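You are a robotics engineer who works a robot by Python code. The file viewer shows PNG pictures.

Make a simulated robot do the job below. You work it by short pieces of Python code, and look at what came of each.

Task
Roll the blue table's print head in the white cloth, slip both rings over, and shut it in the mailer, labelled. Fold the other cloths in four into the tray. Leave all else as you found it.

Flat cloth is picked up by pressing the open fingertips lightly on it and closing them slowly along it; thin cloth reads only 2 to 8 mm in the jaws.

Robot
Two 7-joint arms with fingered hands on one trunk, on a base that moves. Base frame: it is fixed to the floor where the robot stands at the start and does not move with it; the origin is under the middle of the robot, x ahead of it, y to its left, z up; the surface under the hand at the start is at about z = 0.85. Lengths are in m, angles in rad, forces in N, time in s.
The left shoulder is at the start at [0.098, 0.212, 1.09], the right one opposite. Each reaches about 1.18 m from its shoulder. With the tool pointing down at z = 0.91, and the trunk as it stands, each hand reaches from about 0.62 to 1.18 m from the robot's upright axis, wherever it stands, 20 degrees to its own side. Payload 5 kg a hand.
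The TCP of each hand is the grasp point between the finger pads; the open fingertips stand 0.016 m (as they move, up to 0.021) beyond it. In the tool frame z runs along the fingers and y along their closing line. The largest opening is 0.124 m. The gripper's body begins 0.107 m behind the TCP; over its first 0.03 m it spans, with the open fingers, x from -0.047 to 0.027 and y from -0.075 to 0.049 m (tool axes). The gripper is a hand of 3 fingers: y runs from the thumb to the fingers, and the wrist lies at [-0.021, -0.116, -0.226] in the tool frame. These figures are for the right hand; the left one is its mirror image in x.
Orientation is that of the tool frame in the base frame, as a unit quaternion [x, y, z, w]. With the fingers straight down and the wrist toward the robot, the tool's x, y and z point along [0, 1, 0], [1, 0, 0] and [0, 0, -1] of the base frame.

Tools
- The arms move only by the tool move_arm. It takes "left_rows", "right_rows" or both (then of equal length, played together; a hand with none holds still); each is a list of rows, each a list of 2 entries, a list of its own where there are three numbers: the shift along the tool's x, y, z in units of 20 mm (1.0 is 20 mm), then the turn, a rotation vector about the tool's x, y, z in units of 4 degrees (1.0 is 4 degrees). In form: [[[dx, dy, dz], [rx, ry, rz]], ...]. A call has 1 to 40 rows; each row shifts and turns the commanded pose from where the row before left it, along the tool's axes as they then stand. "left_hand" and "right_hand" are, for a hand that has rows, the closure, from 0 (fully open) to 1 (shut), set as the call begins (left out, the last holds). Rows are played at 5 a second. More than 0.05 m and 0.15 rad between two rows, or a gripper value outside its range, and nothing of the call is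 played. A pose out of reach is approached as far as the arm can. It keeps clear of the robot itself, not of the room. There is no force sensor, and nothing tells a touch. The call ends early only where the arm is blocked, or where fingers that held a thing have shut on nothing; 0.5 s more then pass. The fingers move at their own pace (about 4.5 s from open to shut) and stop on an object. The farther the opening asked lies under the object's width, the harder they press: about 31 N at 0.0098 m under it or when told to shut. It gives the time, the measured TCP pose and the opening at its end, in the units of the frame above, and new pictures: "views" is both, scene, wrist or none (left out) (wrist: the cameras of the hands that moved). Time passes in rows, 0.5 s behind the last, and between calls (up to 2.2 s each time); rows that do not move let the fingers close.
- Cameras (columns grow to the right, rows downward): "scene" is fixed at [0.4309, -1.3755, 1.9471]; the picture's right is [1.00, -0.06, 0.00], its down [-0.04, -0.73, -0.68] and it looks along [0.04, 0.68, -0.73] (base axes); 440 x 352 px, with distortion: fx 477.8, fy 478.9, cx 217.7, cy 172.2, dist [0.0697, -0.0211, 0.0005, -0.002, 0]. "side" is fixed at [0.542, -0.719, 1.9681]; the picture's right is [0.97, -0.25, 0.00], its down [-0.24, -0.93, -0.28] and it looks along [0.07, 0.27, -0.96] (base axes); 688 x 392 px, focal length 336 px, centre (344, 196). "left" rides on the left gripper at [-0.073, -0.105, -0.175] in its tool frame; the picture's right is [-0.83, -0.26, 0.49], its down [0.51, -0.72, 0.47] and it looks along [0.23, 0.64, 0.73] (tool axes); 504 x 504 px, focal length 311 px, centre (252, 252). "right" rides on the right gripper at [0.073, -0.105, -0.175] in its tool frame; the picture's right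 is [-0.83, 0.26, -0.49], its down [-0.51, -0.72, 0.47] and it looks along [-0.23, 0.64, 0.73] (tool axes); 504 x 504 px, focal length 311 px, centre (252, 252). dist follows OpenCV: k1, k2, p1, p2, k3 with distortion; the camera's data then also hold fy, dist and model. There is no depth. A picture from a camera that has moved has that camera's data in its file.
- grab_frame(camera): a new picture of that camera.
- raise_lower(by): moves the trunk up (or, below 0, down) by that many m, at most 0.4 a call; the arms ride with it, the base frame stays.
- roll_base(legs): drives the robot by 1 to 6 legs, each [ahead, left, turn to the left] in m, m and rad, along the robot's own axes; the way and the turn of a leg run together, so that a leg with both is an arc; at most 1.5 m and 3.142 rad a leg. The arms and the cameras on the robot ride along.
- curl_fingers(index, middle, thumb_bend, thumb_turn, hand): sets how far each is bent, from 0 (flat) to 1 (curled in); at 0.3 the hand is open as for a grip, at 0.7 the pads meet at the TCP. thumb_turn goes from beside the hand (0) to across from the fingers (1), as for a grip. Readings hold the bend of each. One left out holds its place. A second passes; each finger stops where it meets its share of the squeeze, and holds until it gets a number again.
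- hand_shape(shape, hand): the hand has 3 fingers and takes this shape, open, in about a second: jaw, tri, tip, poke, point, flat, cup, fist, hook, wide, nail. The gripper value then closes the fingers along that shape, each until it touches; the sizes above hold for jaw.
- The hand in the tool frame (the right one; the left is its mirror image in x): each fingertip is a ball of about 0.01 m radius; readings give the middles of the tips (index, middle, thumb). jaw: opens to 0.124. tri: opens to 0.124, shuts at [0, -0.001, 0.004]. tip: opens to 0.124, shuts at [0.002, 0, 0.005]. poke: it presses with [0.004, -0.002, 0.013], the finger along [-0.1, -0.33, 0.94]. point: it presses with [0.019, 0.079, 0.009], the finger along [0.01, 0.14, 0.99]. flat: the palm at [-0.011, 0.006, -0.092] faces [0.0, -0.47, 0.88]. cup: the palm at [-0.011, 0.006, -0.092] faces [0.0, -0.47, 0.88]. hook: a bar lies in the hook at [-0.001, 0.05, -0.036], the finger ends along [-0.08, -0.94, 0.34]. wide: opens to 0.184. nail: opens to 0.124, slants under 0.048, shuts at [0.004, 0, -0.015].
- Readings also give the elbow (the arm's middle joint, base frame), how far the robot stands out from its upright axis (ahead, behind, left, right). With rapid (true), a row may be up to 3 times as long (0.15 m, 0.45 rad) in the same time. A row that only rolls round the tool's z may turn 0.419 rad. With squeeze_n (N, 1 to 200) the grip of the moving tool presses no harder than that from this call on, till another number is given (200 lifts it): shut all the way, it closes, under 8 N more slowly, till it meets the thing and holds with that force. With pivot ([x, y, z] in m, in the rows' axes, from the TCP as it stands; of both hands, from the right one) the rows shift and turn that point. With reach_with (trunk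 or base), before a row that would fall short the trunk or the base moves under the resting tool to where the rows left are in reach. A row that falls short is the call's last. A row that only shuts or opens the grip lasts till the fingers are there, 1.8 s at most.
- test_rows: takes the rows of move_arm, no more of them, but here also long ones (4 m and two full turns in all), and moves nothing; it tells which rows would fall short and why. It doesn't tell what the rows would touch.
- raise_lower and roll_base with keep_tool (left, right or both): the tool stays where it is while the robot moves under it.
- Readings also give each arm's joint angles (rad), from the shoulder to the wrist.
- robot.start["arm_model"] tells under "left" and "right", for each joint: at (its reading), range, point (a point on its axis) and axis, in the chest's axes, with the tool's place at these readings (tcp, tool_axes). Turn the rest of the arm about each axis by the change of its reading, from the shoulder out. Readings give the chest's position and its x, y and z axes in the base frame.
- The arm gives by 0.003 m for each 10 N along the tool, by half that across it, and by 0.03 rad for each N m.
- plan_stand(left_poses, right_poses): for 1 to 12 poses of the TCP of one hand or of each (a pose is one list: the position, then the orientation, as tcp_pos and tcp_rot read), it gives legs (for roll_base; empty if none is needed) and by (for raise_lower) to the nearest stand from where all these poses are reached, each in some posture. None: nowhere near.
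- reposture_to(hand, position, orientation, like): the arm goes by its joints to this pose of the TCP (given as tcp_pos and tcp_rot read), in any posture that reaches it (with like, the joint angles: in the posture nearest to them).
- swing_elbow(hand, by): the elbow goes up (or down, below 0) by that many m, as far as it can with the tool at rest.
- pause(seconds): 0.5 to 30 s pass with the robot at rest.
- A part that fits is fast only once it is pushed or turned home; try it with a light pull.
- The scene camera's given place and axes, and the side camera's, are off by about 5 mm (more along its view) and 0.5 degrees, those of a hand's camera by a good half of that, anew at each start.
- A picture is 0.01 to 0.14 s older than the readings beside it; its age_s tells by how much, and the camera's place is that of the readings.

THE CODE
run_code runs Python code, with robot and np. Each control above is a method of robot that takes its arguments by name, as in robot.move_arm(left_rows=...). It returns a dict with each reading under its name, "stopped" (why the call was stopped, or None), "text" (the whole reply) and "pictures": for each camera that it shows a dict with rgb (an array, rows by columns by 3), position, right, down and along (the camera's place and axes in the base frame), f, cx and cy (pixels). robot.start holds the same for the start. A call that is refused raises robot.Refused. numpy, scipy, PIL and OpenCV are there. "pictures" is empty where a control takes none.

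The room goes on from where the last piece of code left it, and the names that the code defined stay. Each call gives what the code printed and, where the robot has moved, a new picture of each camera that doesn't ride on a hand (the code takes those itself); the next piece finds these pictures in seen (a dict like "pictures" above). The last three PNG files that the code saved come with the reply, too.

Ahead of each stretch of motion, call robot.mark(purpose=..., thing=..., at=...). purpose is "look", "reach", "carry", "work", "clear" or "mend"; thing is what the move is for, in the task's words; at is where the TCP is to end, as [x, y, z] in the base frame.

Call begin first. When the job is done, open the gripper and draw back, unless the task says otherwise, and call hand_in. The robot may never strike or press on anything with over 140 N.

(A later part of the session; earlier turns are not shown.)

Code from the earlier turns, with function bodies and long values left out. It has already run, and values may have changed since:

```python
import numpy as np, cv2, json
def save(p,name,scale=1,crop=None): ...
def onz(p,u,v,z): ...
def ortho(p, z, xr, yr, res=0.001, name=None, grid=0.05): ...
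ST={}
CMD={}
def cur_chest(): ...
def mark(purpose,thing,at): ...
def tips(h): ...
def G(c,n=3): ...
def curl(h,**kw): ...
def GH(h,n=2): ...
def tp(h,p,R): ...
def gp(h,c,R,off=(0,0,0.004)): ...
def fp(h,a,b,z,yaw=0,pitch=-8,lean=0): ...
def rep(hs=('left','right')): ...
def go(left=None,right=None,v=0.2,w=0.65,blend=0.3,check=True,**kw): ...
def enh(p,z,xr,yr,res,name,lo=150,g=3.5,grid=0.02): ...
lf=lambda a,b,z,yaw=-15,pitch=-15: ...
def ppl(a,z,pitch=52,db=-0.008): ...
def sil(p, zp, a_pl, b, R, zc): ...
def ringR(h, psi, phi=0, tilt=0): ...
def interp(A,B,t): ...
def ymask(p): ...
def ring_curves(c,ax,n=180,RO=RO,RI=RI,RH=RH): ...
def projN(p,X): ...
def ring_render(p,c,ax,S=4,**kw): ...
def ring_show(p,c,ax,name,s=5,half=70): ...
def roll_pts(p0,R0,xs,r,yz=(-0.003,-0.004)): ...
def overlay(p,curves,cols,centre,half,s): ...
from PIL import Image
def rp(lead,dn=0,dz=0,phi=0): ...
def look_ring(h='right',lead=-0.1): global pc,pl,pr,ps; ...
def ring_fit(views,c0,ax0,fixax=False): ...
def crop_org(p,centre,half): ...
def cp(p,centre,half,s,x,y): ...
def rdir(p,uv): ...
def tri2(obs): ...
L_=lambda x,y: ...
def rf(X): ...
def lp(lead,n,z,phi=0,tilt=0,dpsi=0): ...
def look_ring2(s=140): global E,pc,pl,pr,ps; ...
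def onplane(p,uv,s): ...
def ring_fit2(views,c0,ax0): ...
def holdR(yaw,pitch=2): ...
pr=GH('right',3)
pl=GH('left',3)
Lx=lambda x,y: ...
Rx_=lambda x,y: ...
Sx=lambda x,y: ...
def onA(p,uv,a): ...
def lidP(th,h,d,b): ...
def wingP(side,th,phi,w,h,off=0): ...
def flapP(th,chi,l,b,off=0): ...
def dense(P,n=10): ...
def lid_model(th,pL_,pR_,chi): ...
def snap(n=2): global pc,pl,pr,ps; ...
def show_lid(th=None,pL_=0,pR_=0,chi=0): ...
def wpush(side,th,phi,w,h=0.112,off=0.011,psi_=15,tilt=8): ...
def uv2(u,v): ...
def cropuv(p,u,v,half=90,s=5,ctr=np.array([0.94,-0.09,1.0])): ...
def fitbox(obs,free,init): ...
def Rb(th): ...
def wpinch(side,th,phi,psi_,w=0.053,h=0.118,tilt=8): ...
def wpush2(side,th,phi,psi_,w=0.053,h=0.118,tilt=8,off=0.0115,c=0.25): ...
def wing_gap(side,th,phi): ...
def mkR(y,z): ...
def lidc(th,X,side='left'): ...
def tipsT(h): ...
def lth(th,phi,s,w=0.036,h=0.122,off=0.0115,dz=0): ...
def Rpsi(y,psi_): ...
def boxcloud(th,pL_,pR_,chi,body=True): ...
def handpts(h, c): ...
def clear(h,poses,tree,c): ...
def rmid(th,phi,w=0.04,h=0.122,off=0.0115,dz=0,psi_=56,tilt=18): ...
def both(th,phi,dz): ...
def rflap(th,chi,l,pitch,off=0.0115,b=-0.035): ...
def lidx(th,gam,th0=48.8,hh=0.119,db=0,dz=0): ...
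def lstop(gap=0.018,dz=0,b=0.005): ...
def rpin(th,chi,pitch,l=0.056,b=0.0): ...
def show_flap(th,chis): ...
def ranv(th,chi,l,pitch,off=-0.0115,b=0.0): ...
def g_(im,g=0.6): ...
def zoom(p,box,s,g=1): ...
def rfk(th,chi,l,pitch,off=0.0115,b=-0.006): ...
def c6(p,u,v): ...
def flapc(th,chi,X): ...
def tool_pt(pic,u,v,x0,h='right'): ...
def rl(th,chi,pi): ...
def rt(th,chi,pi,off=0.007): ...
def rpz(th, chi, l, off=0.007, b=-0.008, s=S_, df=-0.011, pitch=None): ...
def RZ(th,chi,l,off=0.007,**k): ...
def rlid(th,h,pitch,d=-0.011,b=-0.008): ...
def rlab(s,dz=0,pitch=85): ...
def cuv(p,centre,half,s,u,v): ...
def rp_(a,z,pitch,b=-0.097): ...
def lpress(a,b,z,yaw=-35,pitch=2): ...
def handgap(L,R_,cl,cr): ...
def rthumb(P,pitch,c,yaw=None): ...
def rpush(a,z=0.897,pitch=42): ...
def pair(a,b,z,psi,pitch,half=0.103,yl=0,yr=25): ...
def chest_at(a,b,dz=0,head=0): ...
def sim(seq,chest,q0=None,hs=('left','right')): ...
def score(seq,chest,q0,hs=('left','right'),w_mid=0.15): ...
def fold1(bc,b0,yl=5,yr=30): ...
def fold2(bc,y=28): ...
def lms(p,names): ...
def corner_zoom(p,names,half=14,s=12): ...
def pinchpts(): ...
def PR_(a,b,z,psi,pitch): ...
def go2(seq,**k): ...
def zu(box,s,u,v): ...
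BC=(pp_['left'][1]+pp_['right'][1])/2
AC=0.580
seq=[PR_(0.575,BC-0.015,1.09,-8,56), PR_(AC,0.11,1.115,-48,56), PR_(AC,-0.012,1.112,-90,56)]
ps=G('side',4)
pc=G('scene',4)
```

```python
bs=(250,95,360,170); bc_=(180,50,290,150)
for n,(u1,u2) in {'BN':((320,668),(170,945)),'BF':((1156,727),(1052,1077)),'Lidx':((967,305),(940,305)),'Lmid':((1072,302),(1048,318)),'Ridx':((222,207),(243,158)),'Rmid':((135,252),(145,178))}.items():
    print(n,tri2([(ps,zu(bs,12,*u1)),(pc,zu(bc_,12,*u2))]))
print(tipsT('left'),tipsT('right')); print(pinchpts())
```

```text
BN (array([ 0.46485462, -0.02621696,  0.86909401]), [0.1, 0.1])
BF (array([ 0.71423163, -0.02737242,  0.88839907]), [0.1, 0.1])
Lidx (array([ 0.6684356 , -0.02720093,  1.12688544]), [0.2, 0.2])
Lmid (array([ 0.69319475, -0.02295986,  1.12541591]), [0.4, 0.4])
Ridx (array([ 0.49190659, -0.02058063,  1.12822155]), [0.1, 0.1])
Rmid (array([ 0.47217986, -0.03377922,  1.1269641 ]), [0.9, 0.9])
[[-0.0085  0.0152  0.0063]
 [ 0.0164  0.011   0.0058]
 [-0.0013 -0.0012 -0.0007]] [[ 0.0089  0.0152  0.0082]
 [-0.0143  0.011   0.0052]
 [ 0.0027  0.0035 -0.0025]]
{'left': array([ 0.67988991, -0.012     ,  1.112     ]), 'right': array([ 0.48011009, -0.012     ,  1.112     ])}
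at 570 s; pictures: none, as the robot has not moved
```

```python
def PRd(a,b,z,pitch,db,dz,k=0.0075):
    s=PR_(a,b,z,-90,pitch); d=np.array([0,db,dz],float); d*=k/np.linalg.norm(d)
    return {'left':(s['left'][0]-d,s['left'][1]),'right':(s['right'][0]+d,s['right'][1])}
AC=0.578; b0=-0.012
seq=[PRd(AC,b0-0.006,1.099,56,0,1),PRd(AC,b0-0.017,1.085,56,0,1),PRd(AC,b0-0.065,1.052,55,-0.25,0.97),PRd(AC,b0-0.12,1.005,53,-0.4,0.92),PRd(AC,b0-0.17,0.962,51,-0.3,0.95)]
print(score([{'left':CMD['left'],'right':CMD['right']}]+seq,cur_chest(),{h:ST[h+'_joint angles'] for h in('left','right')})[0])
mark('work','red cloth',[AC,b0-0.17,0.962])
go2(seq,v=0.08,w=0.5,blend=0.5)
ps=G('side',4); pc=G('scene',4); pl=GH('left',2); pr=GH('right',2)
Image.fromarray(np.hstack([zoom(pl,(0,0,504,504),1.8),zoom(pr,(0,0,504,504),1.8)])).save('c.png')
Image.fromarray(zoom(ps,(240,125,360,225),10)).save('a.png')
Image.fromarray(zoom(pc,(150,100,290,200),10)).save('b.png')
```

```text
0.28248816283159867
rows 18 t 573.9
left tcp [ 0.677 -0.182  0.963] z=[ 0.07 -0.77 -0.63] y=[ 0.06 -0.63  0.77] err mm [ 0.4 -1.  -1.2] deg 0.3 w 0.0034 q [1.03, 0.466, -0.916, 1.141, -0.658, 0.621, 1.496] elb [0.37 0.38 1.07]
right tcp [ 0.4771 -0.1905  0.9671] z=[ 0.39 -0.67 -0.63] y=[ 0.31 -0.54  0.78] err mm [ 0.5 -0.2 -1.5] deg 0.1 w 0.001 q [0.545, 0.225, -0.857, 1.847, -1.134, -1.614, 1.269] elb [-0.04 -0.2   0.92]
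at 574 s; pictures: scene, side, c.png, a.png, b.png
```

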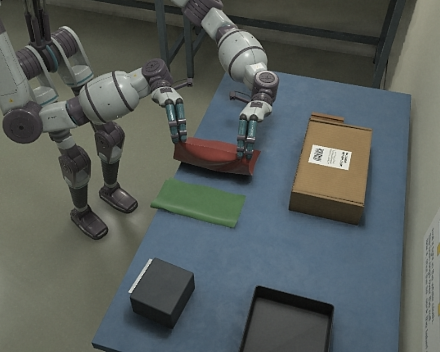

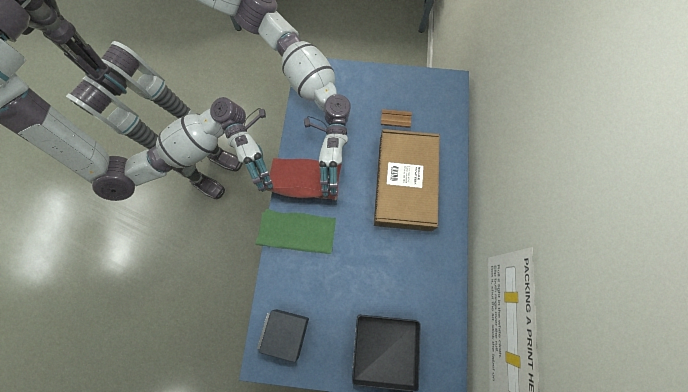

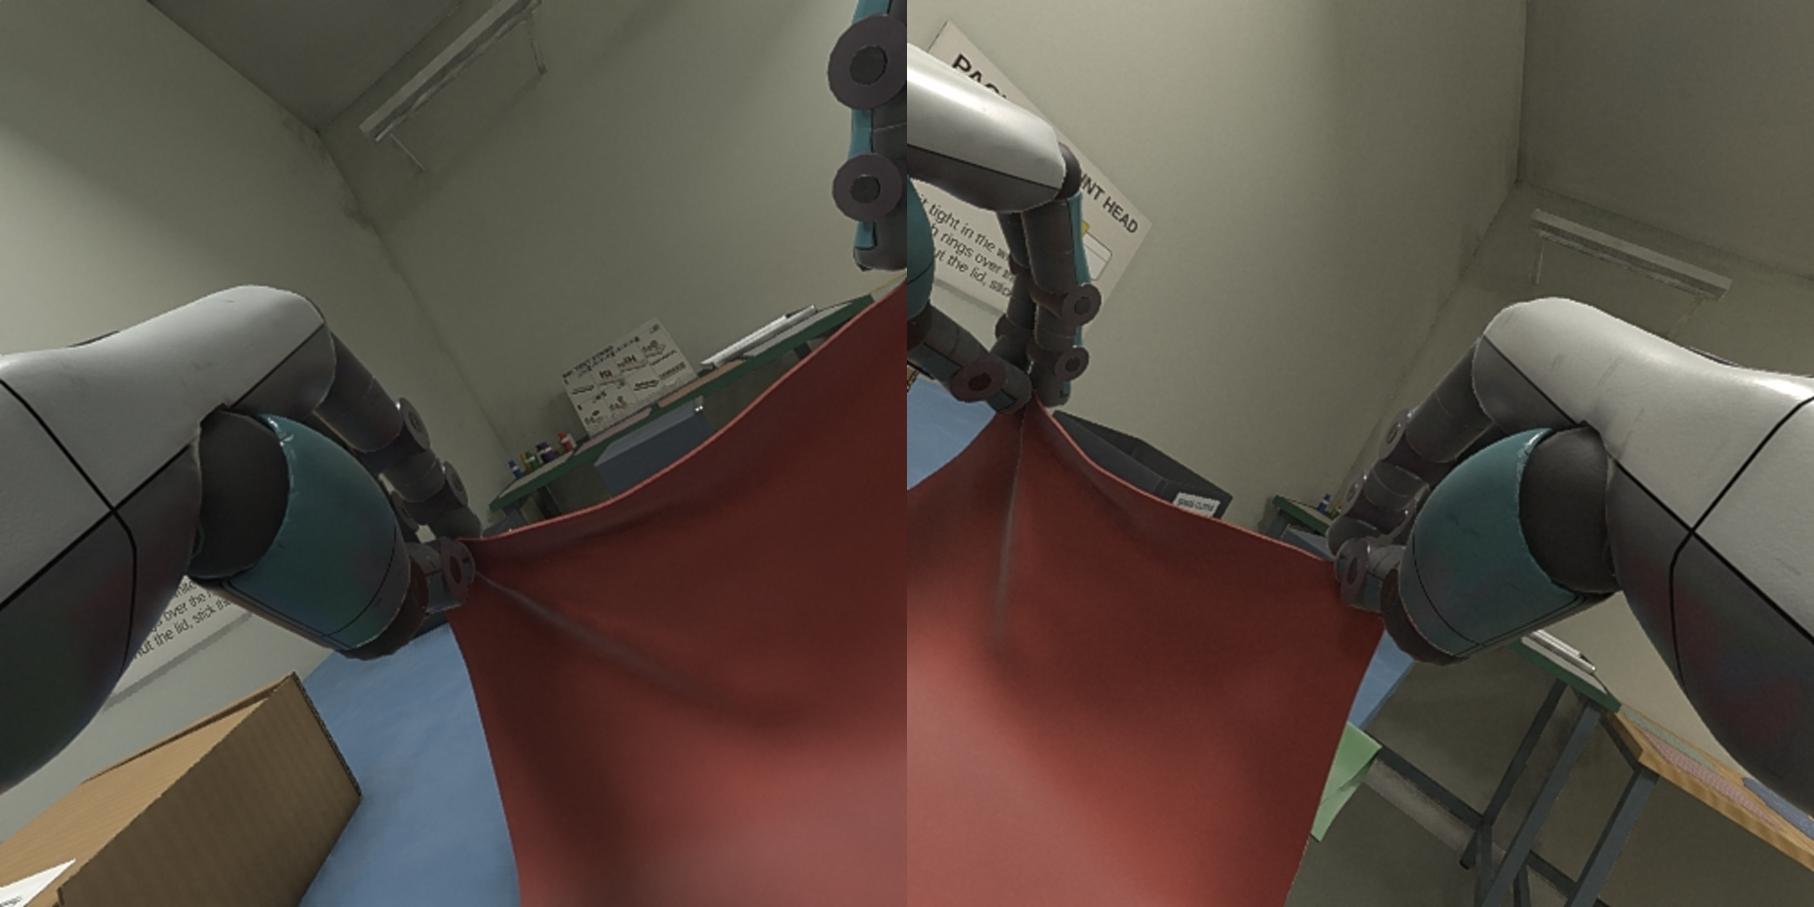

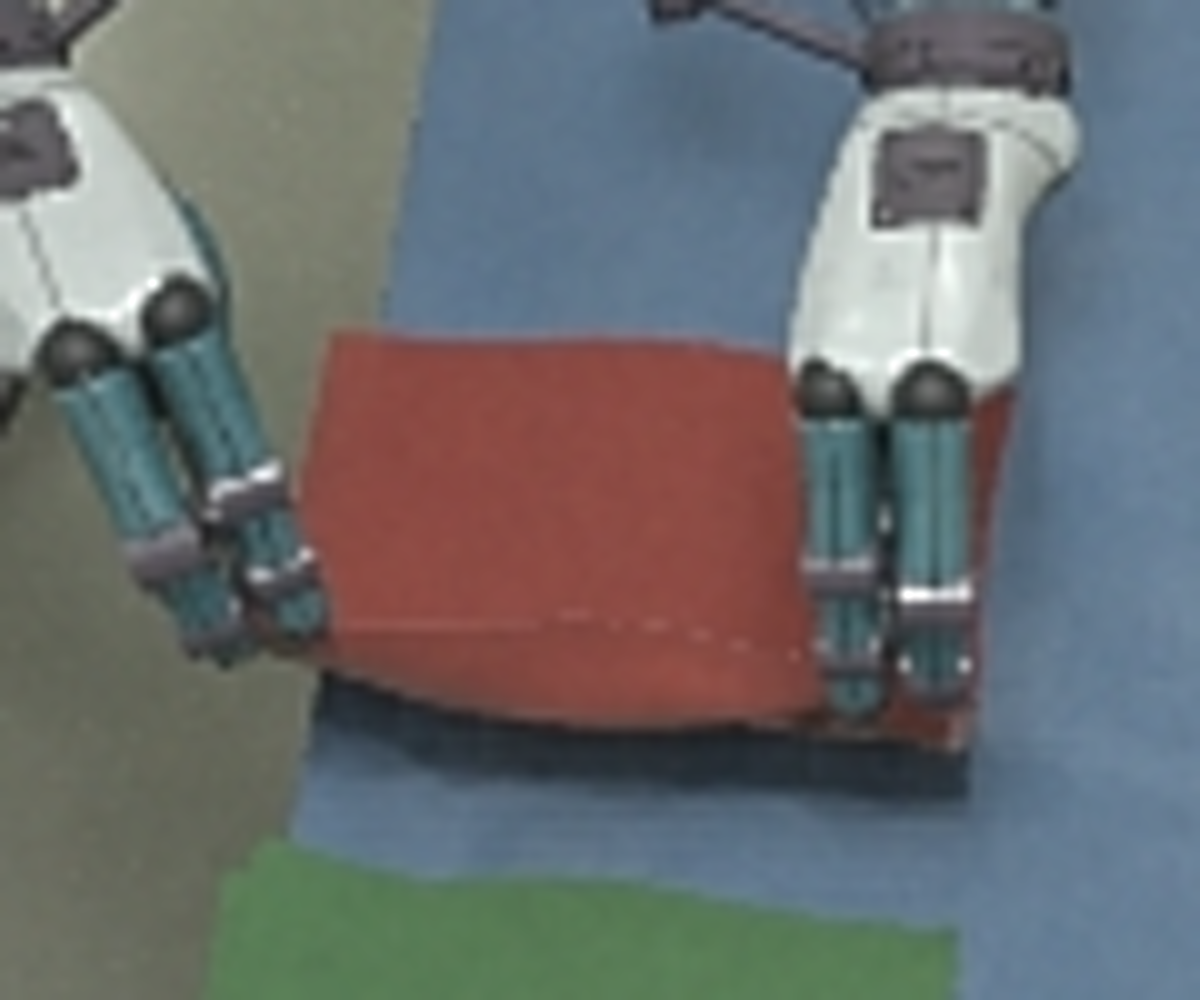

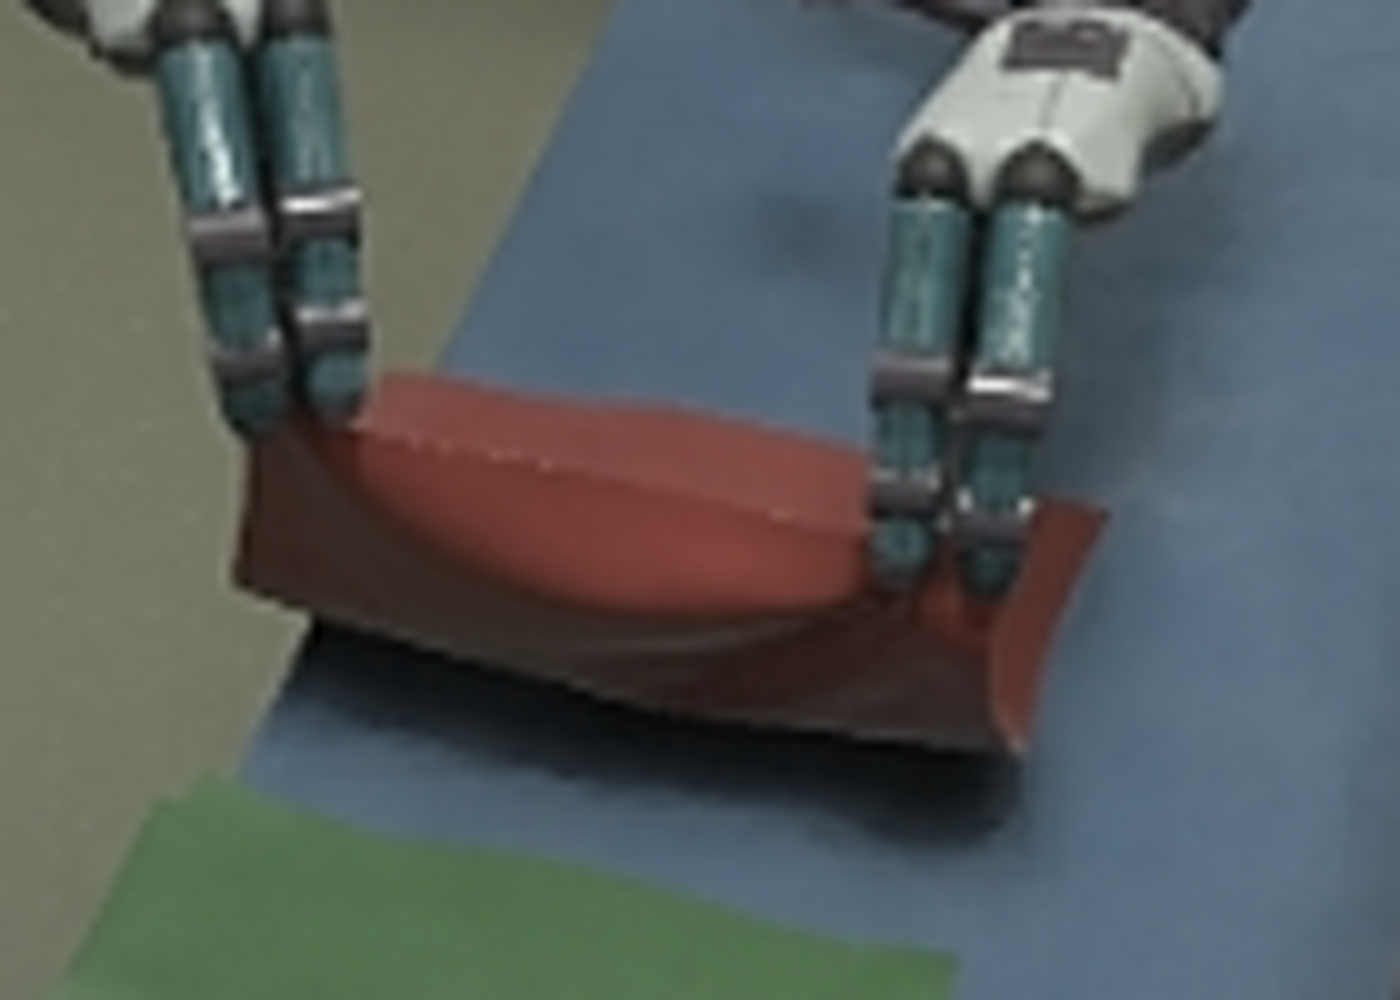

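```python
bs=(240,125,360,225); bc_=(150,100,290,200)
print('BN',tri2([(ps,zu(bs,10,333,330)),(pc,zu(bc_,10,383,370))]))
print('BN z',onz(ps,zu(bs,10,333,330),0.85), 'mid',onz(ps,zu(bs,10,500,342),0.85),onz(ps,zu(bs,10,680,340),0.85),onz(ps,zu(bs,10,785,354),0.85))
print('BF',onz(pc,zu(bc_,10,1112,510),0.85), onz(ps,zu(bs,10,1015,395),0.85))
print('edge',onz(ps,zu(bs,10,383,330),0.848),onz(ps,zu(bs,10,320,680),0.848))
for n,(u1,u2) in {'Lidx':((855,690),(903,552)),'Lmid':((935,668),(990,565)),'Ridx':((303,605),(335,385)),'Rmid':((215,625),(255,400))}.items():
    print(n,tri2([(ps,zu(bs,10,*u1)),(pc,zu(bc_,10,*u2))]))
print(tips('left'),tips('right')); print(pinchpts())
Image.fromarray(np.hstack([zoom(pl,(200,240,330,370),7),zoom(pr,(200,240,330,370),7)])).save('c.png')
```

```text
BN (array([ 0.45051086, -0.04601444,  0.84525987]), [0.6, 0.6])
Traceback (most recent call last):
  File "code259", line 3, in <module>
    print('BN z',onz(ps,zu(bs,10,333,330),0.85), 'mid',onz(ps,zu(bs,10,500,342),0.85),onz(ps,zu(bs,10,680,340),0.85),onz(ps,zu(bs,10,785,354),0.85))
                 ~~~^^^^^^^^^^^^^^^^^^^^^^^^^^^
TypeError: onz() missing 1 required positional argument: 'z'
at 574 s; pictures: none, as the robot has not moved
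```

```python
print('BN z',onz(ps,*zu(bs,10,333,330),0.85), 'mid',onz(ps,*zu(bs,10,500,342),0.85),onz(ps,*zu(bs,10,680,340),0.85),onz(ps,*zu(bs,10,785,354),0.85))
print('BF',onz(pc,*zu(bc_,10,1112,510),0.85), onz(ps,*zu(bs,10,1015,395),0.85))
print('edge',onz(ps,*zu(bs,10,383,330),0.848),onz(ps,*zu(bs,10,320,680),0.848))
for n,(u1,u2) in {'Lidx':((855,690),(903,552)),'Lmid':((935,668),(990,565)),'Ridx':((303,605),(335,385)),'Rmid':((215,625),(255,400))}.items():
    print(n,tri2([(ps,zu(bs,10,*u1)),(pc,zu(bc_,10,*u2))]))
print(tips('left'),tips('right')); print(pinchpts())
Image.fromarray(np.hstack([zoom(pl,(200,240,330,370),7),zoom(pr,(200,240,330,370),7)])).save('c.png')
```

```text
BN z [ 0.45244043 -0.04778427  0.85      ] mid [ 0.51286935 -0.04613588  0.85      ] [ 0.57708069 -0.03865133  0.85      ] [ 0.61528016 -0.04009144  0.85      ]
BF [ 0.69982466 -0.04461923  0.85      ] [ 0.69904106 -0.04716709  0.85      ]
edge [ 0.46981644 -0.04513187  0.848     ] [ 0.46878176 -0.17756186  0.848     ]
Lidx (array([ 0.66604096, -0.19626648,  0.96786032]), [0.1, 0.1])
Lmid (array([ 0.68916785, -0.18322977,  0.95662922]), [0.0, 0.0])
Ridx (array([ 0.49276478, -0.19059292,  0.98069276]), [0.8, 0.8])
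Rmid (array([ 0.46762696, -0.19793148,  0.9751412 ]), [1.7, 1.7])
[[ 0.66983908 -0.19722869  0.97077958]
 [ 0.69436829 -0.19195224  0.96788528]
 [ 0.67632436 -0.18110881  0.96353938]] [[ 0.49282343 -0.19985945  0.97377145]
 [ 0.47025909 -0.20719056  0.97236246]
 [ 0.47959973 -0.18940404  0.97139699]]
{'left': array([ 0.67788991, -0.17974151,  0.95484813]), 'right': array([ 0.47811009, -0.18425849,  0.96915187])}
at 574 s; pictures: c.png
```

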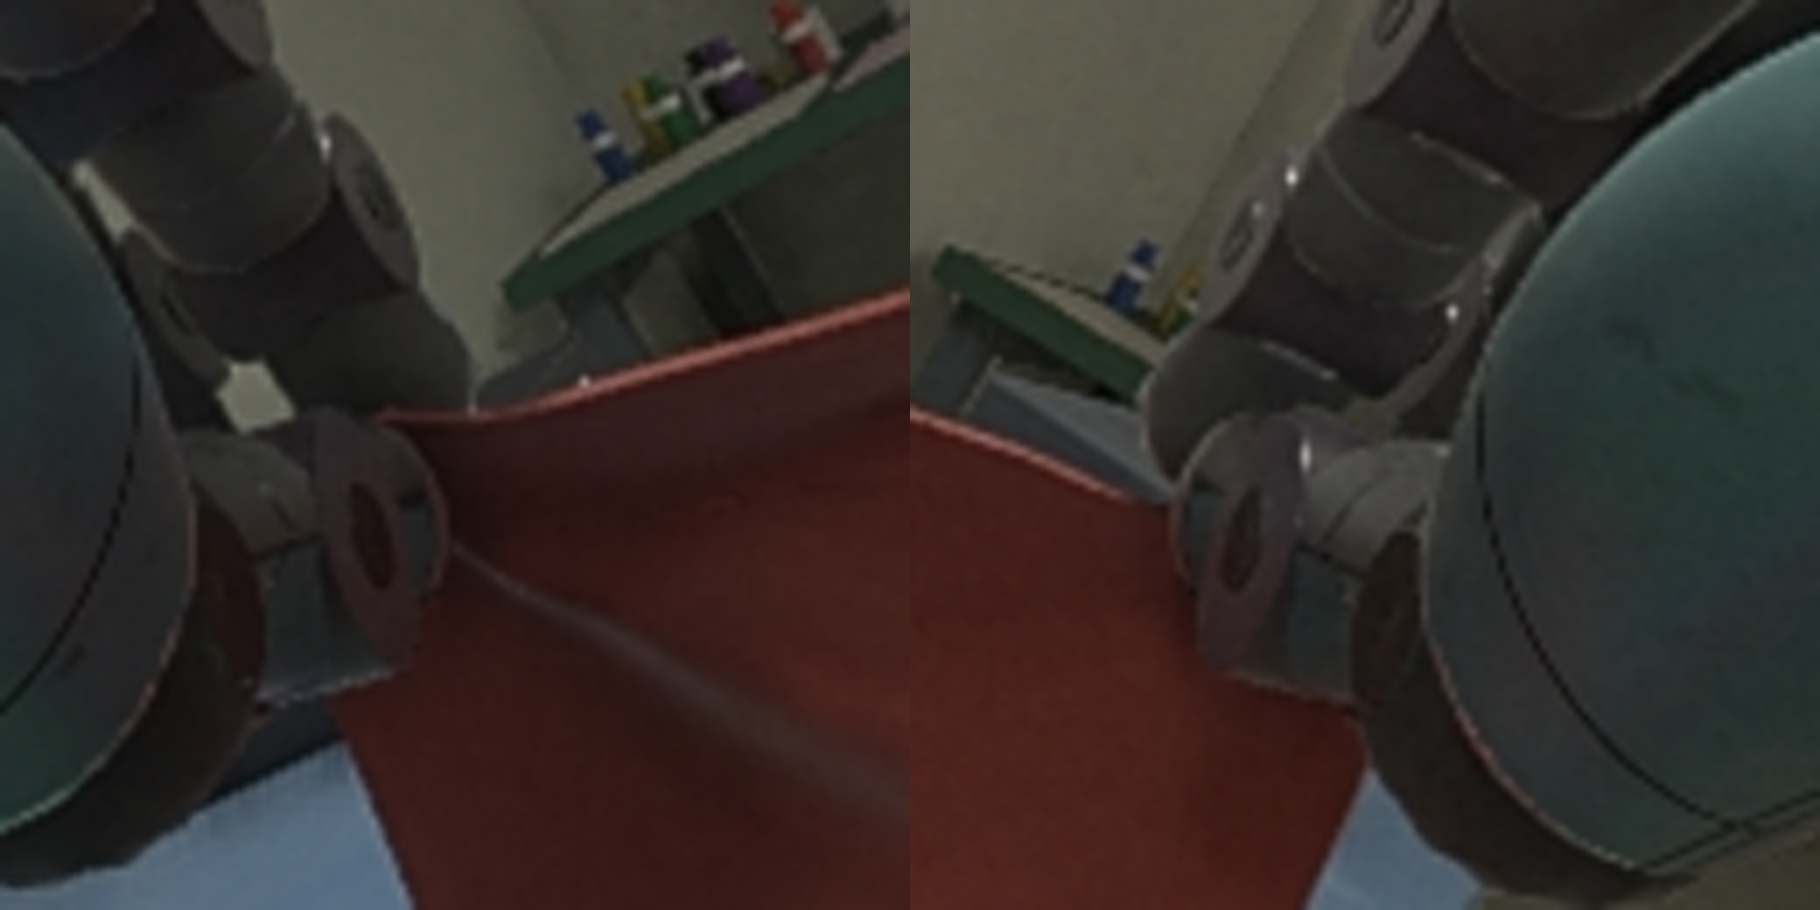

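```python
seq=[PRd(0.577,-0.145,0.955,49,0,1),PRd(0.576,-0.101,0.925,46,0.5,0.85),PRd(0.575,-0.074,0.892,44,0.85,0.5),PRd(0.575,-0.064,0.8735,42,1,0.08)]
print(score([{'left':CMD['left'],'right':CMD['right']}]+seq,cur_chest(),{h:ST[h+'_joint angles'] for h in('left','right')})[0])
mark('work','red cloth',[0.575,-0.064,0.8735])
go2(seq,v=0.08,w=0.5,blend=0.5)
ps=G('side',4); pc=G('scene',4); pl=GH('left',2); pr=GH('right',2)
Image.fromarray(np.hstack([zoom(pl,(0,0,504,504),1.8),zoom(pr,(0,0,504,504),1.8)])).save('c.png')
Image.fromarray(zoom(ps,(240,125,360,225),10)).save('a.png')
Image.fromarray(zoom(pc,(150,100,290,200),10)).save('b.png')
```

```text
0.3451978587397197
rows 13 t 577.1
left tcp [ 0.6736 -0.0745  0.8825] z=[ 0.06 -0.67 -0.74] y=[ 0.07 -0.74  0.67] err mm [-0.  -1.3 -0.2] deg 0.2 w 0.0034 q [0.977, 0.614, -0.974, 1.18, -0.684, 0.663, 1.511] elb [0.35 0.45 1.08]
right tcp [ 0.4744 -0.0629  0.8725] z=[ 0.34 -0.58 -0.74] y=[ 0.37 -0.64  0.67] err mm [ 0.5  0.1 -1.5] deg 0.3 w 0.001 q [0.482, 0.037, -0.941, 1.67, -1.154, -1.676, 1.367] elb [-0.03 -0.11  0.9 ]
at 577 s; pictures: scene, side, c.png, a.png, b.png
```

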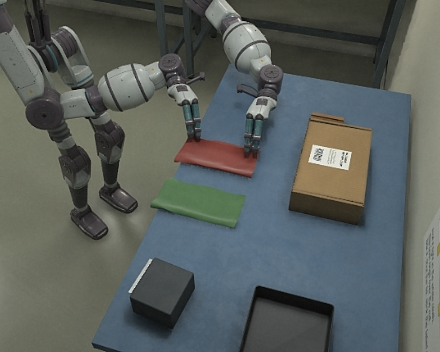

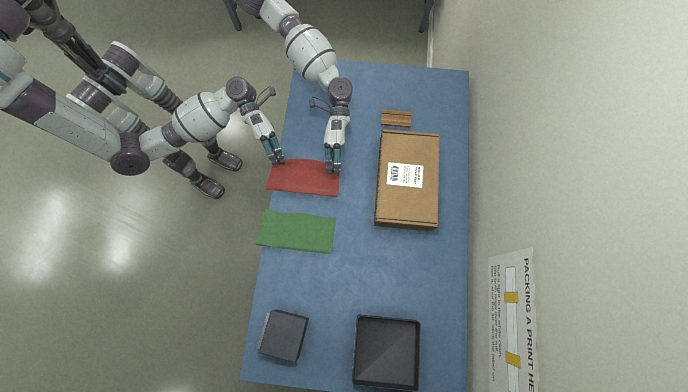

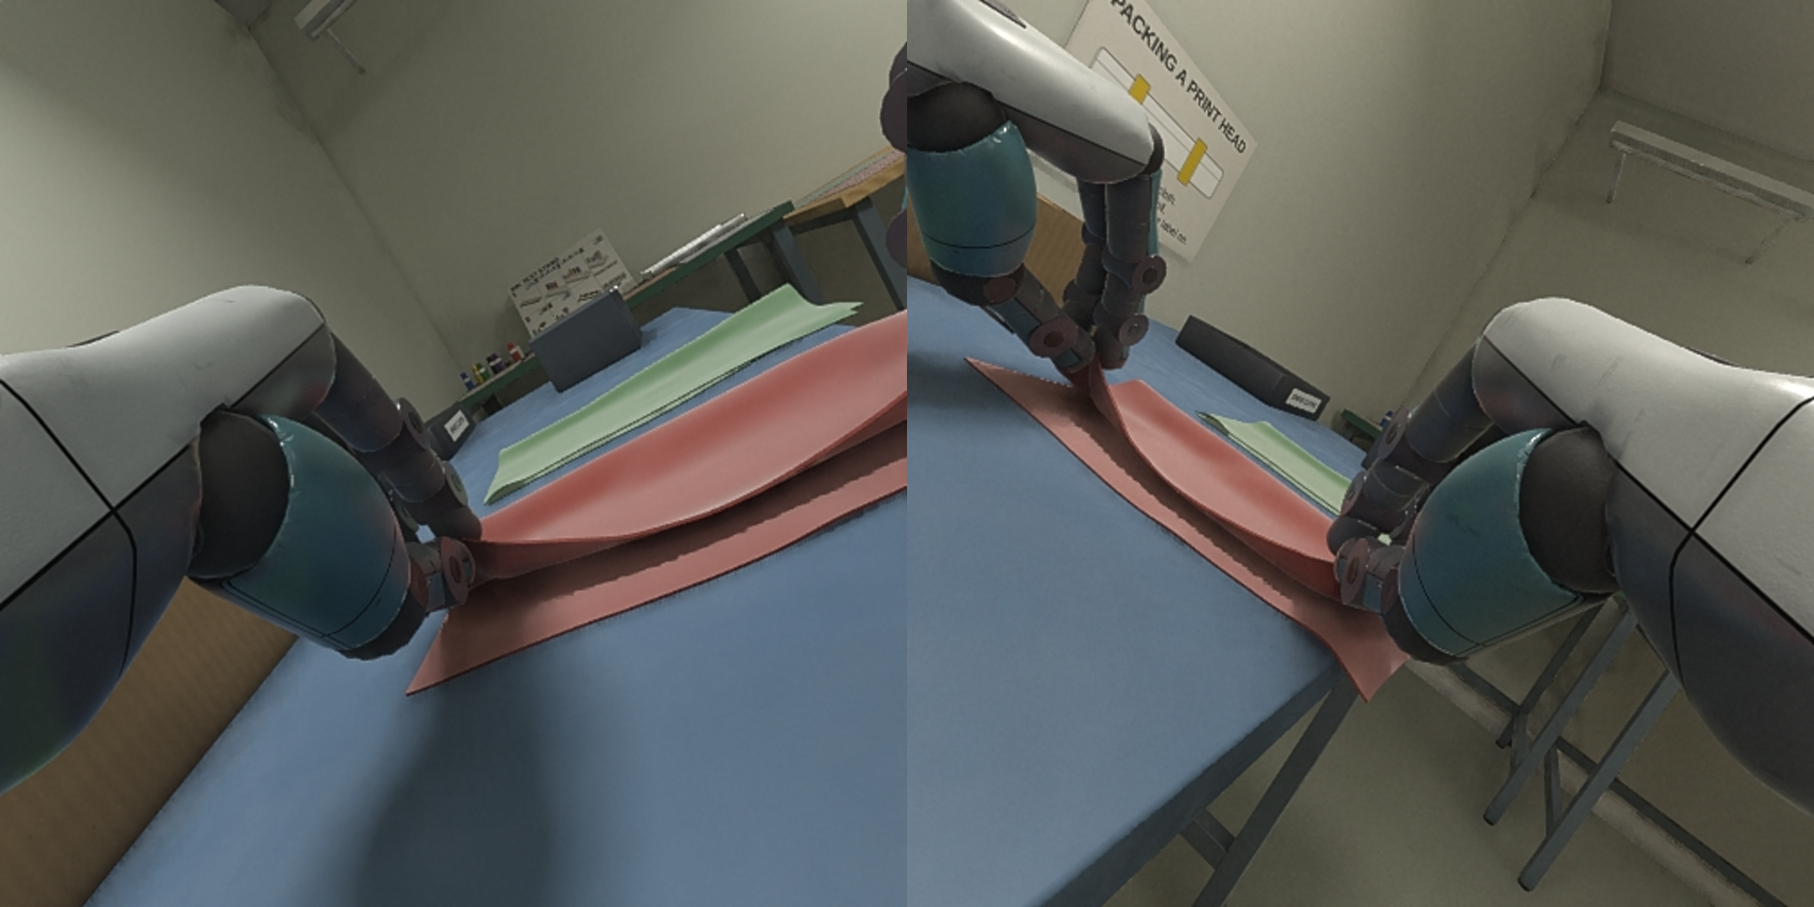

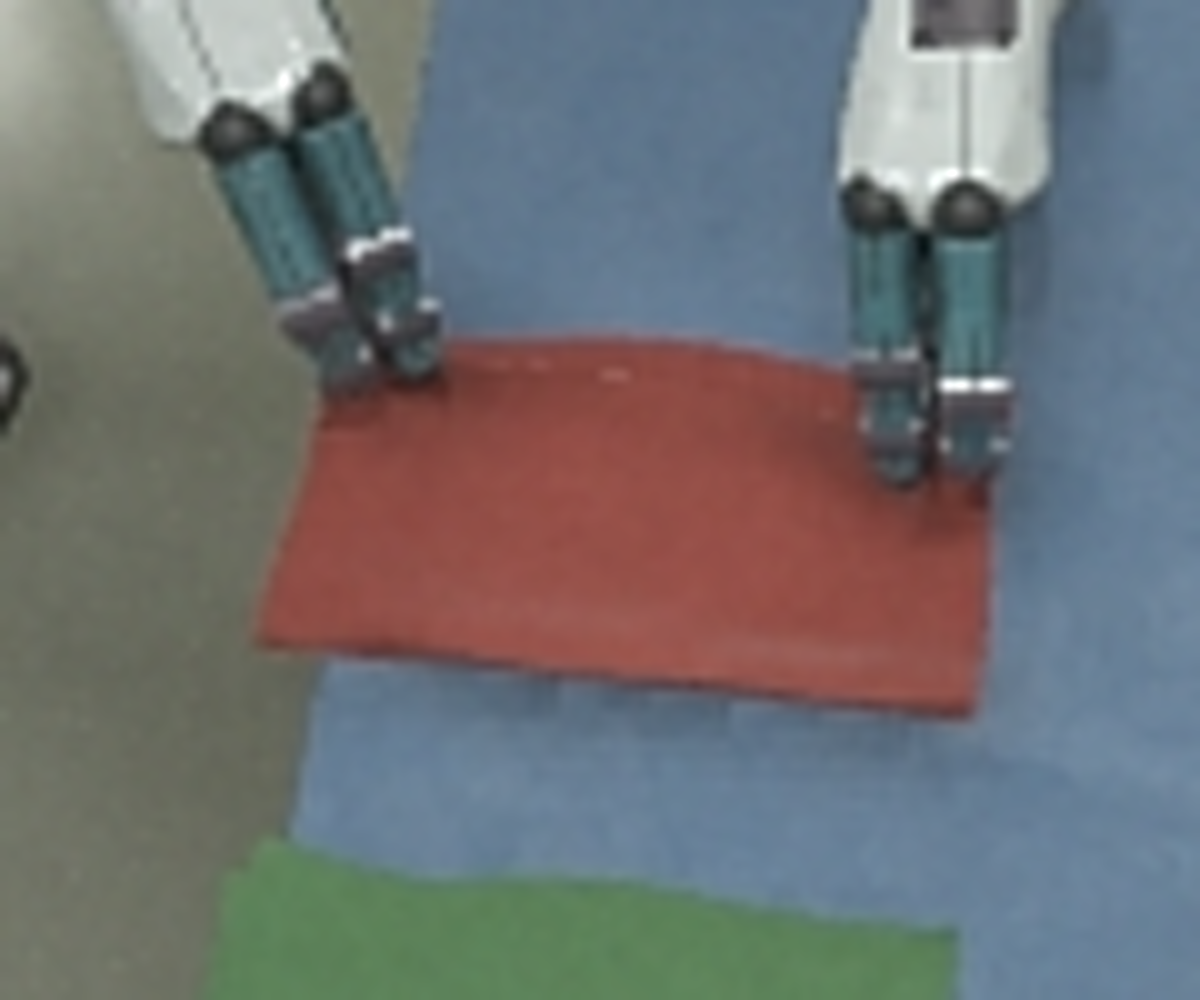

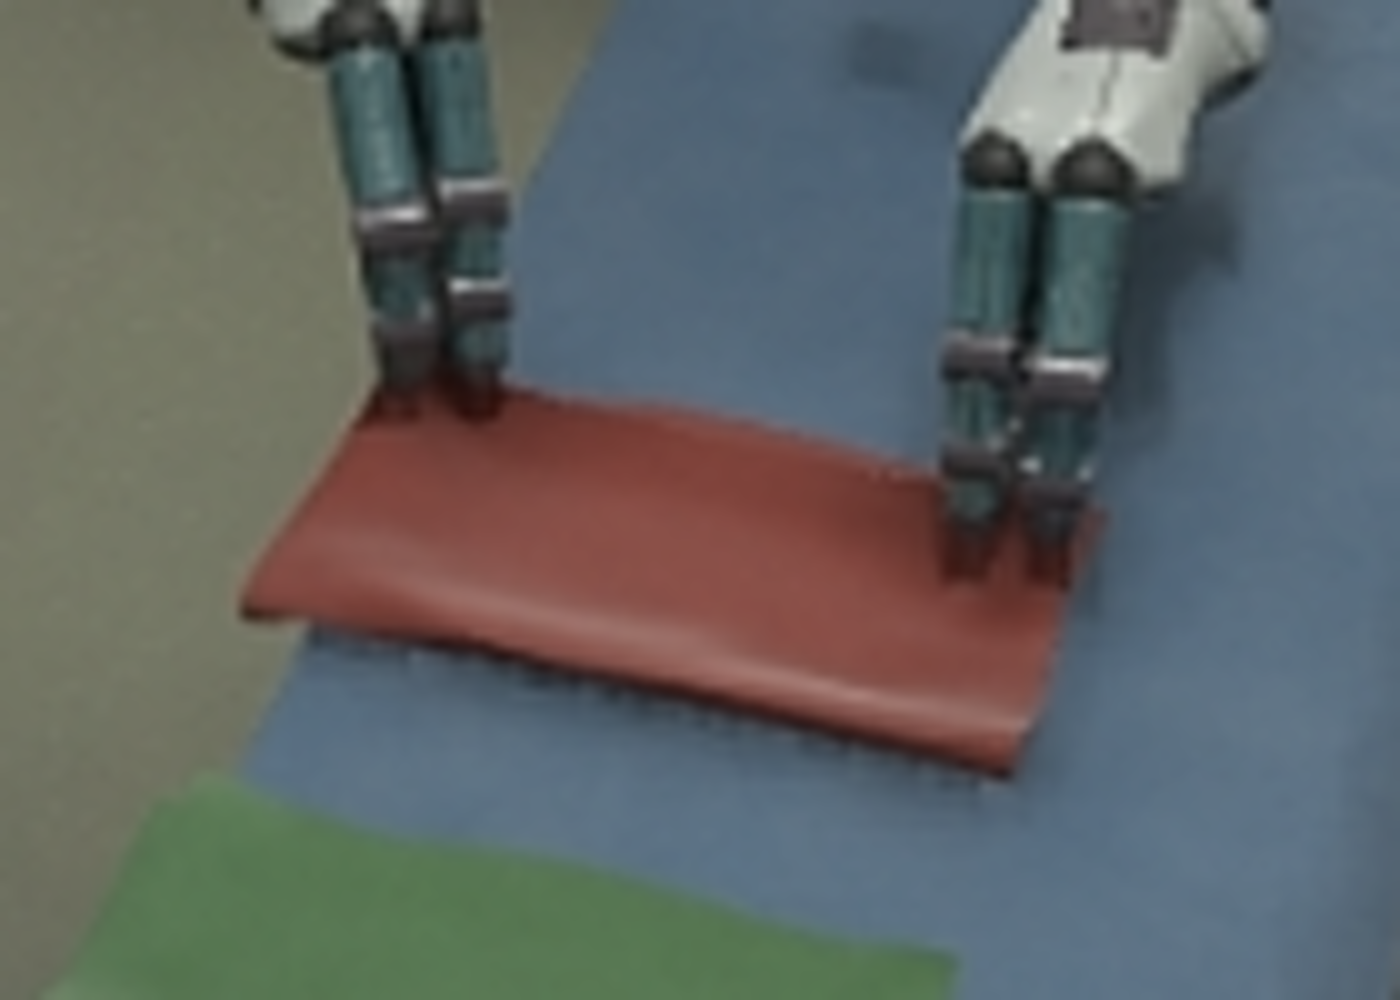

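```python
print('crease N',tri2([(ps,zu(bs,10,255,642)),(pc,zu(bc_,10,240,605))]),'F',tri2([(ps,zu(bs,10,972,716)),(pc,zu(bc_,10,1015,765))]))
print('top hem',[onz(ps,*zu(bs,10,*u),0.868).round(4) for u in((500,364),(615,375),(828,412))])
print('bot hem',[onz(ps,*zu(bs,10,*u),0.85).round(4) for u in((500,342),(640,337),(828,368))])
# hem in the hand cameras
print(tri2([(pl,(620/1.8,537/1.8)),(pr,((1140-907)/1.8,452/1.8))]))
for u in((410,691),): print('BF hand',onz(pl,u[0]/1.8,u[1]/1.8,0.85))
print('BF r',onz(pr,(965-907)/1.8,359/1.8,0.85),'BN r',onz(pr,(1368-907)/1.8,700/1.8,0.842))
```

```text
crease N (array([ 0.4442989 , -0.16686139,  0.85028017]), [0.2, 0.2]) F (array([ 0.69790039, -0.16993233,  0.85910551]), [0.5, 0.5])
top hem [array([ 0.518 , -0.0614,  0.868 ]), array([ 0.559 , -0.0614,  0.868 ]), array([ 0.6353, -0.0674,  0.868 ])]
bot hem [array([ 0.5129, -0.0461,  0.85  ]), array([ 0.5626, -0.039 ,  0.85  ]), array([ 0.6313, -0.0438,  0.85  ])]
(array([ 0.61131684, -0.08288687,  0.84816184]), [2.9, 2.9])
BF hand [ 0.69642087 -0.04305696  0.85      ]
BF r [ 0.67348592 -0.02563612  0.85      ] BN r [ 0.44843074 -0.04244743  0.842     ]
at 577 s; pictures: none, as the robot has not moved
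```

```python
go2([PRd(0.575,-0.057,0.8725,42,1,0.05)],v=0.05)
mark('clear','red cloth',[0.575,-0.027,0.876])
for h in('left','right'): curl(h,index=0.4,middle=0.4,thumb_bend=0.69)
ps=G('side',2); pc=G('scene',2); pl=GH('left',2); pr=GH('right',2)
Image.fromarray(np.hstack([zoom(pl,(0,0,504,504),1.8),zoom(pr,(0,0,504,504),1.8)])).save('c.png')
Image.fromarray(zoom(ps,(240,125,360,225),10)).save('a.png')
```

```text
rows 3 t 578.1
left tcp [ 0.6732 -0.0674  0.882 ] z=[ 0.06 -0.67 -0.74] y=[ 0.07 -0.74  0.67] err mm [-0.4 -1.2  0.1] deg 0.2 w 0.0034 q [0.972, 0.625, -0.969, 1.187, -0.681, 0.668, 1.508] elb [0.35 0.46 1.07]
right tcp [ 0.4745 -0.0557  0.8712] z=[ 0.34 -0.57 -0.75] y=[ 0.37 -0.65  0.67] err mm [ 0.6  0.3 -1.6] deg 0.4 w 0.0008 q [0.48, 0.028, -0.946, 1.662, -1.161, -1.679, 1.37] elb [-0.03 -0.1   0.9 ]
left curl None [0.44, 0.46, 0.69, 1.0] [[-0.0085, 0.0488, 0.0057], [0.0155, 0.0459, 0.0057], [0.0009, -0.0117, 0.0022]] 0.0468
right curl None [0.42, 0.45, 0.69, 1.0] [[0.0079, 0.0518, 0.0056], [-0.0164, 0.0484, 0.0065], [0.0004, -0.0121, 0.0043]] 0.0502
at 581 s; pictures: scene, side, c.png, a.png
```

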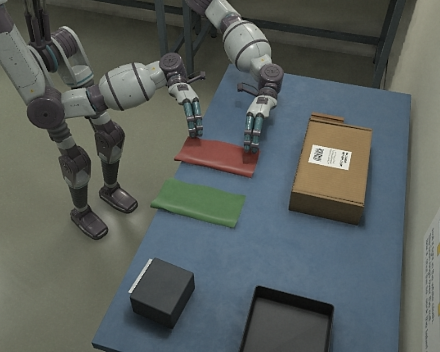

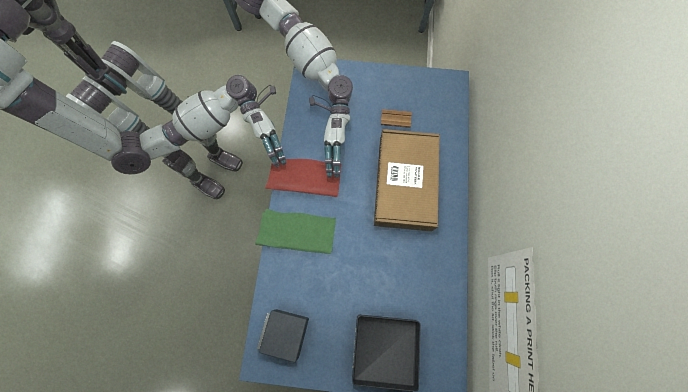

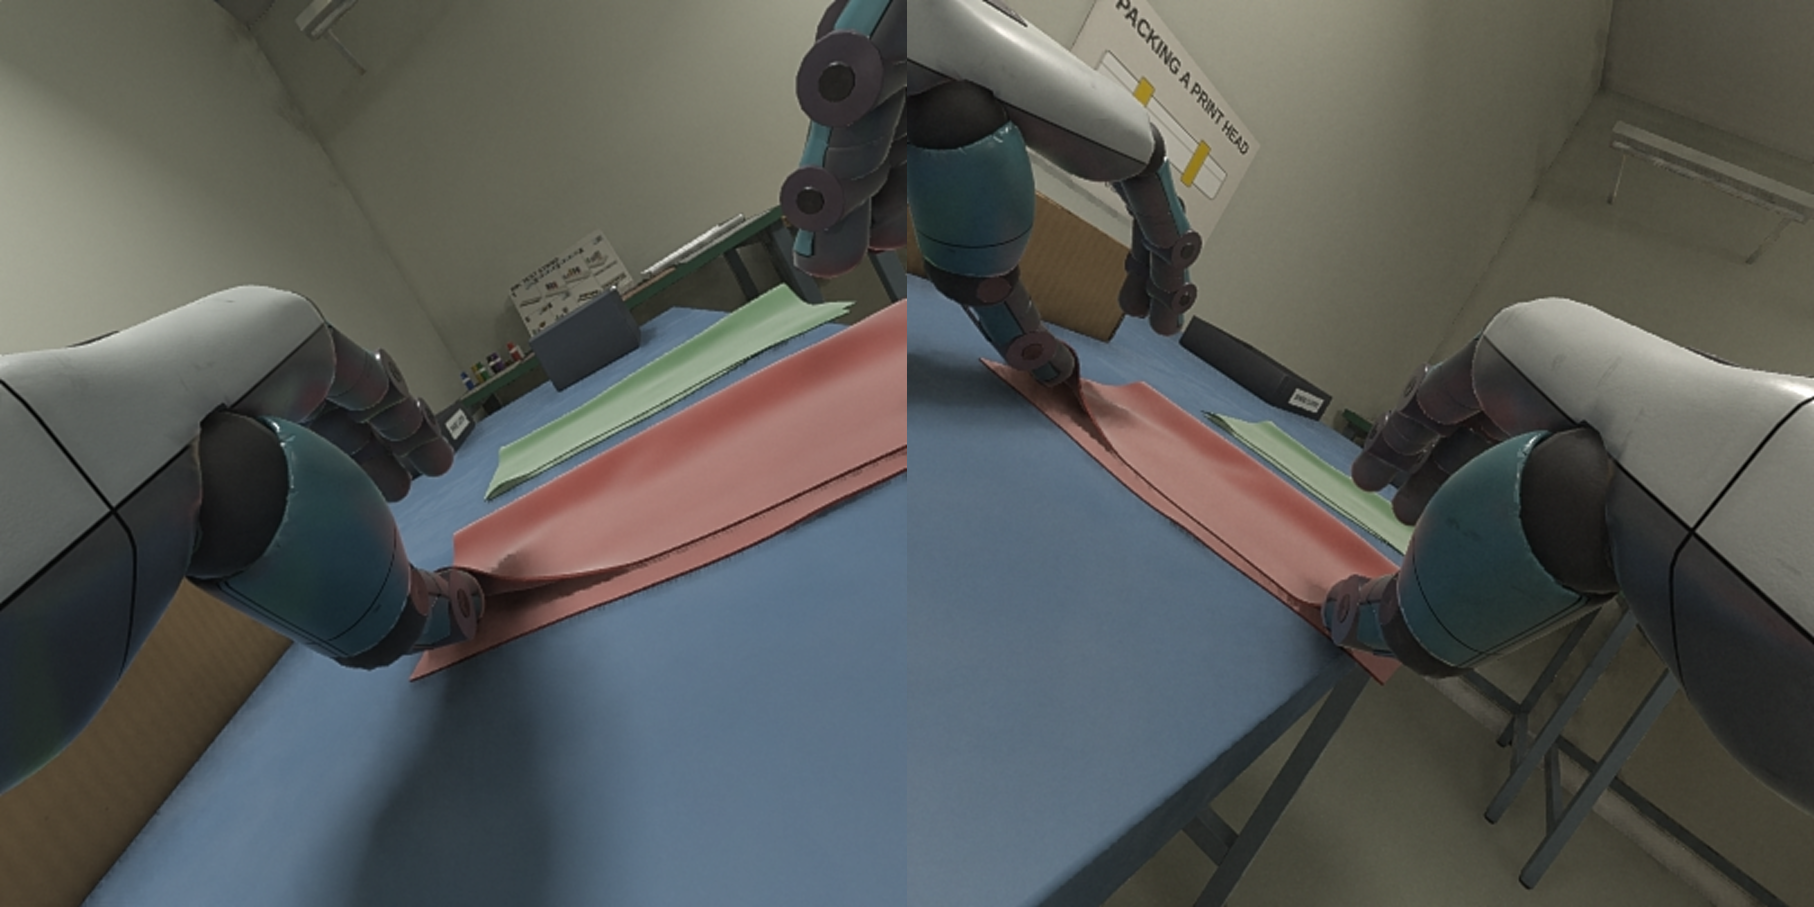

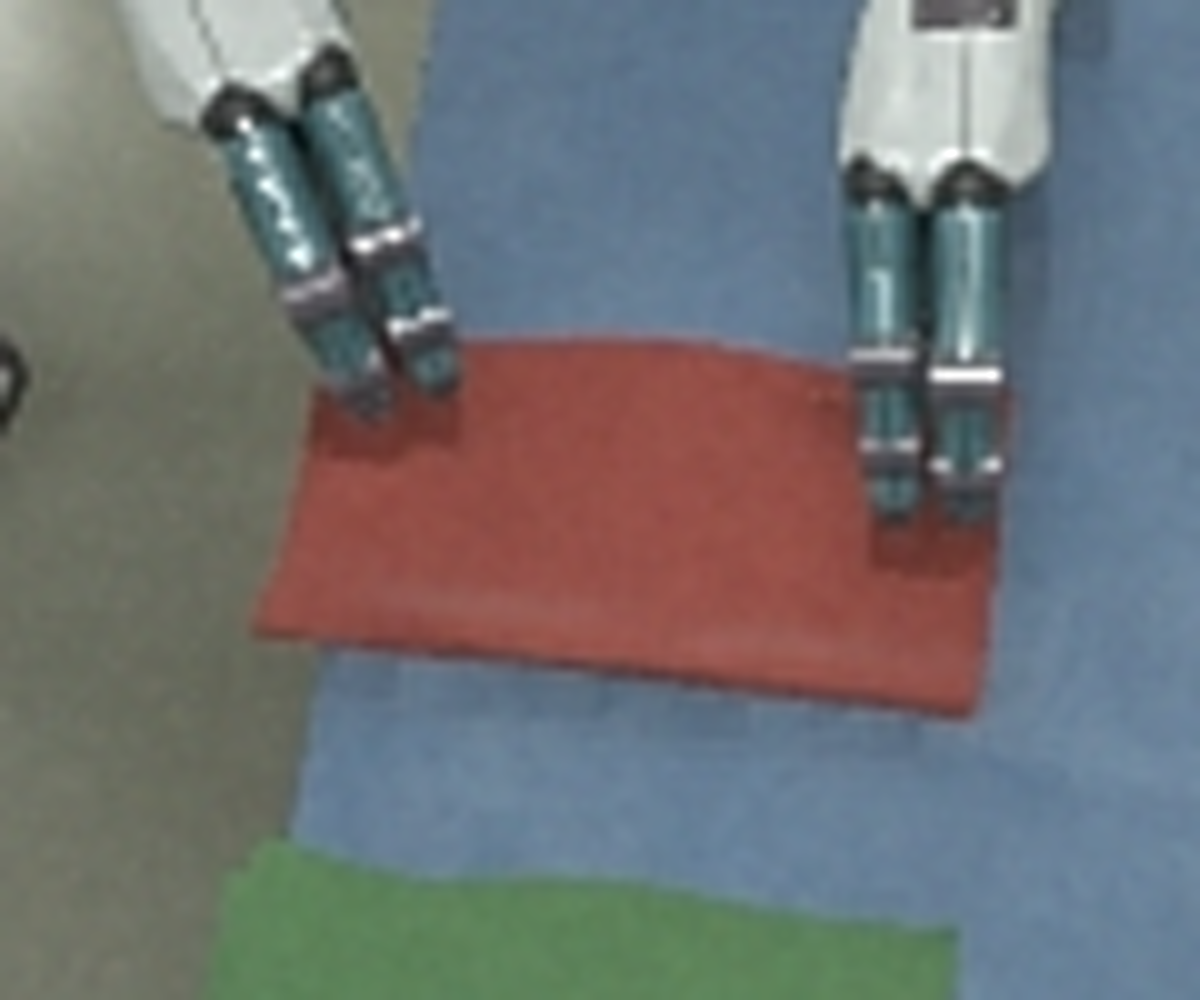

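```python
go2([PRd(0.575,-0.040,0.875,42,1,0.0),PRd(0.575,-0.015,0.885,42,1,0.0)],v=0.06,blend=0.5)
ps=G('side',4); pc=G('scene',4); pl=GH('left',2); pr=GH('right',2)
Image.fromarray(np.hstack([zoom(pl,(0,0,504,504),1.8),zoom(pr,(0,0,504,504),1.8)])).save('c.png')
Image.fromarray(ortho(ps,0.852,(0.40,0.75),(-0.42,0.02),0.0004,None,0.05)).save('a.png')
Image.fromarray(ortho(pc,0.852,(0.40,0.75),(-0.42,0.02),0.0004,None,0.05)).save('b.png')
```

```text
rows 7 t 582.6
left tcp [ 0.6745 -0.0256  0.8941] z=[ 0.06 -0.67 -0.74] y=[ 0.07 -0.74  0.67] err mm [ 0.9 -1.4 -0.7] deg 0.2 w 0.0538 q [0.949, 0.698, -0.949, 1.239, -0.66, 0.691, 1.511] elb [0.35 0.49 1.09]
right tcp [ 0.4742 -0.0139  0.8842] z=[ 0.34 -0.58 -0.74] y=[ 0.37 -0.64  0.67] err mm [ 0.3  0.1 -0.7] deg 0.3 w 0.054 q [0.504, -0.019, -1.007, 1.641, -1.171, -1.749, 1.363] elb [-0.01 -0.08  0.91]
at 583 s; pictures: scene, side, c.png, a.png, b.png
```

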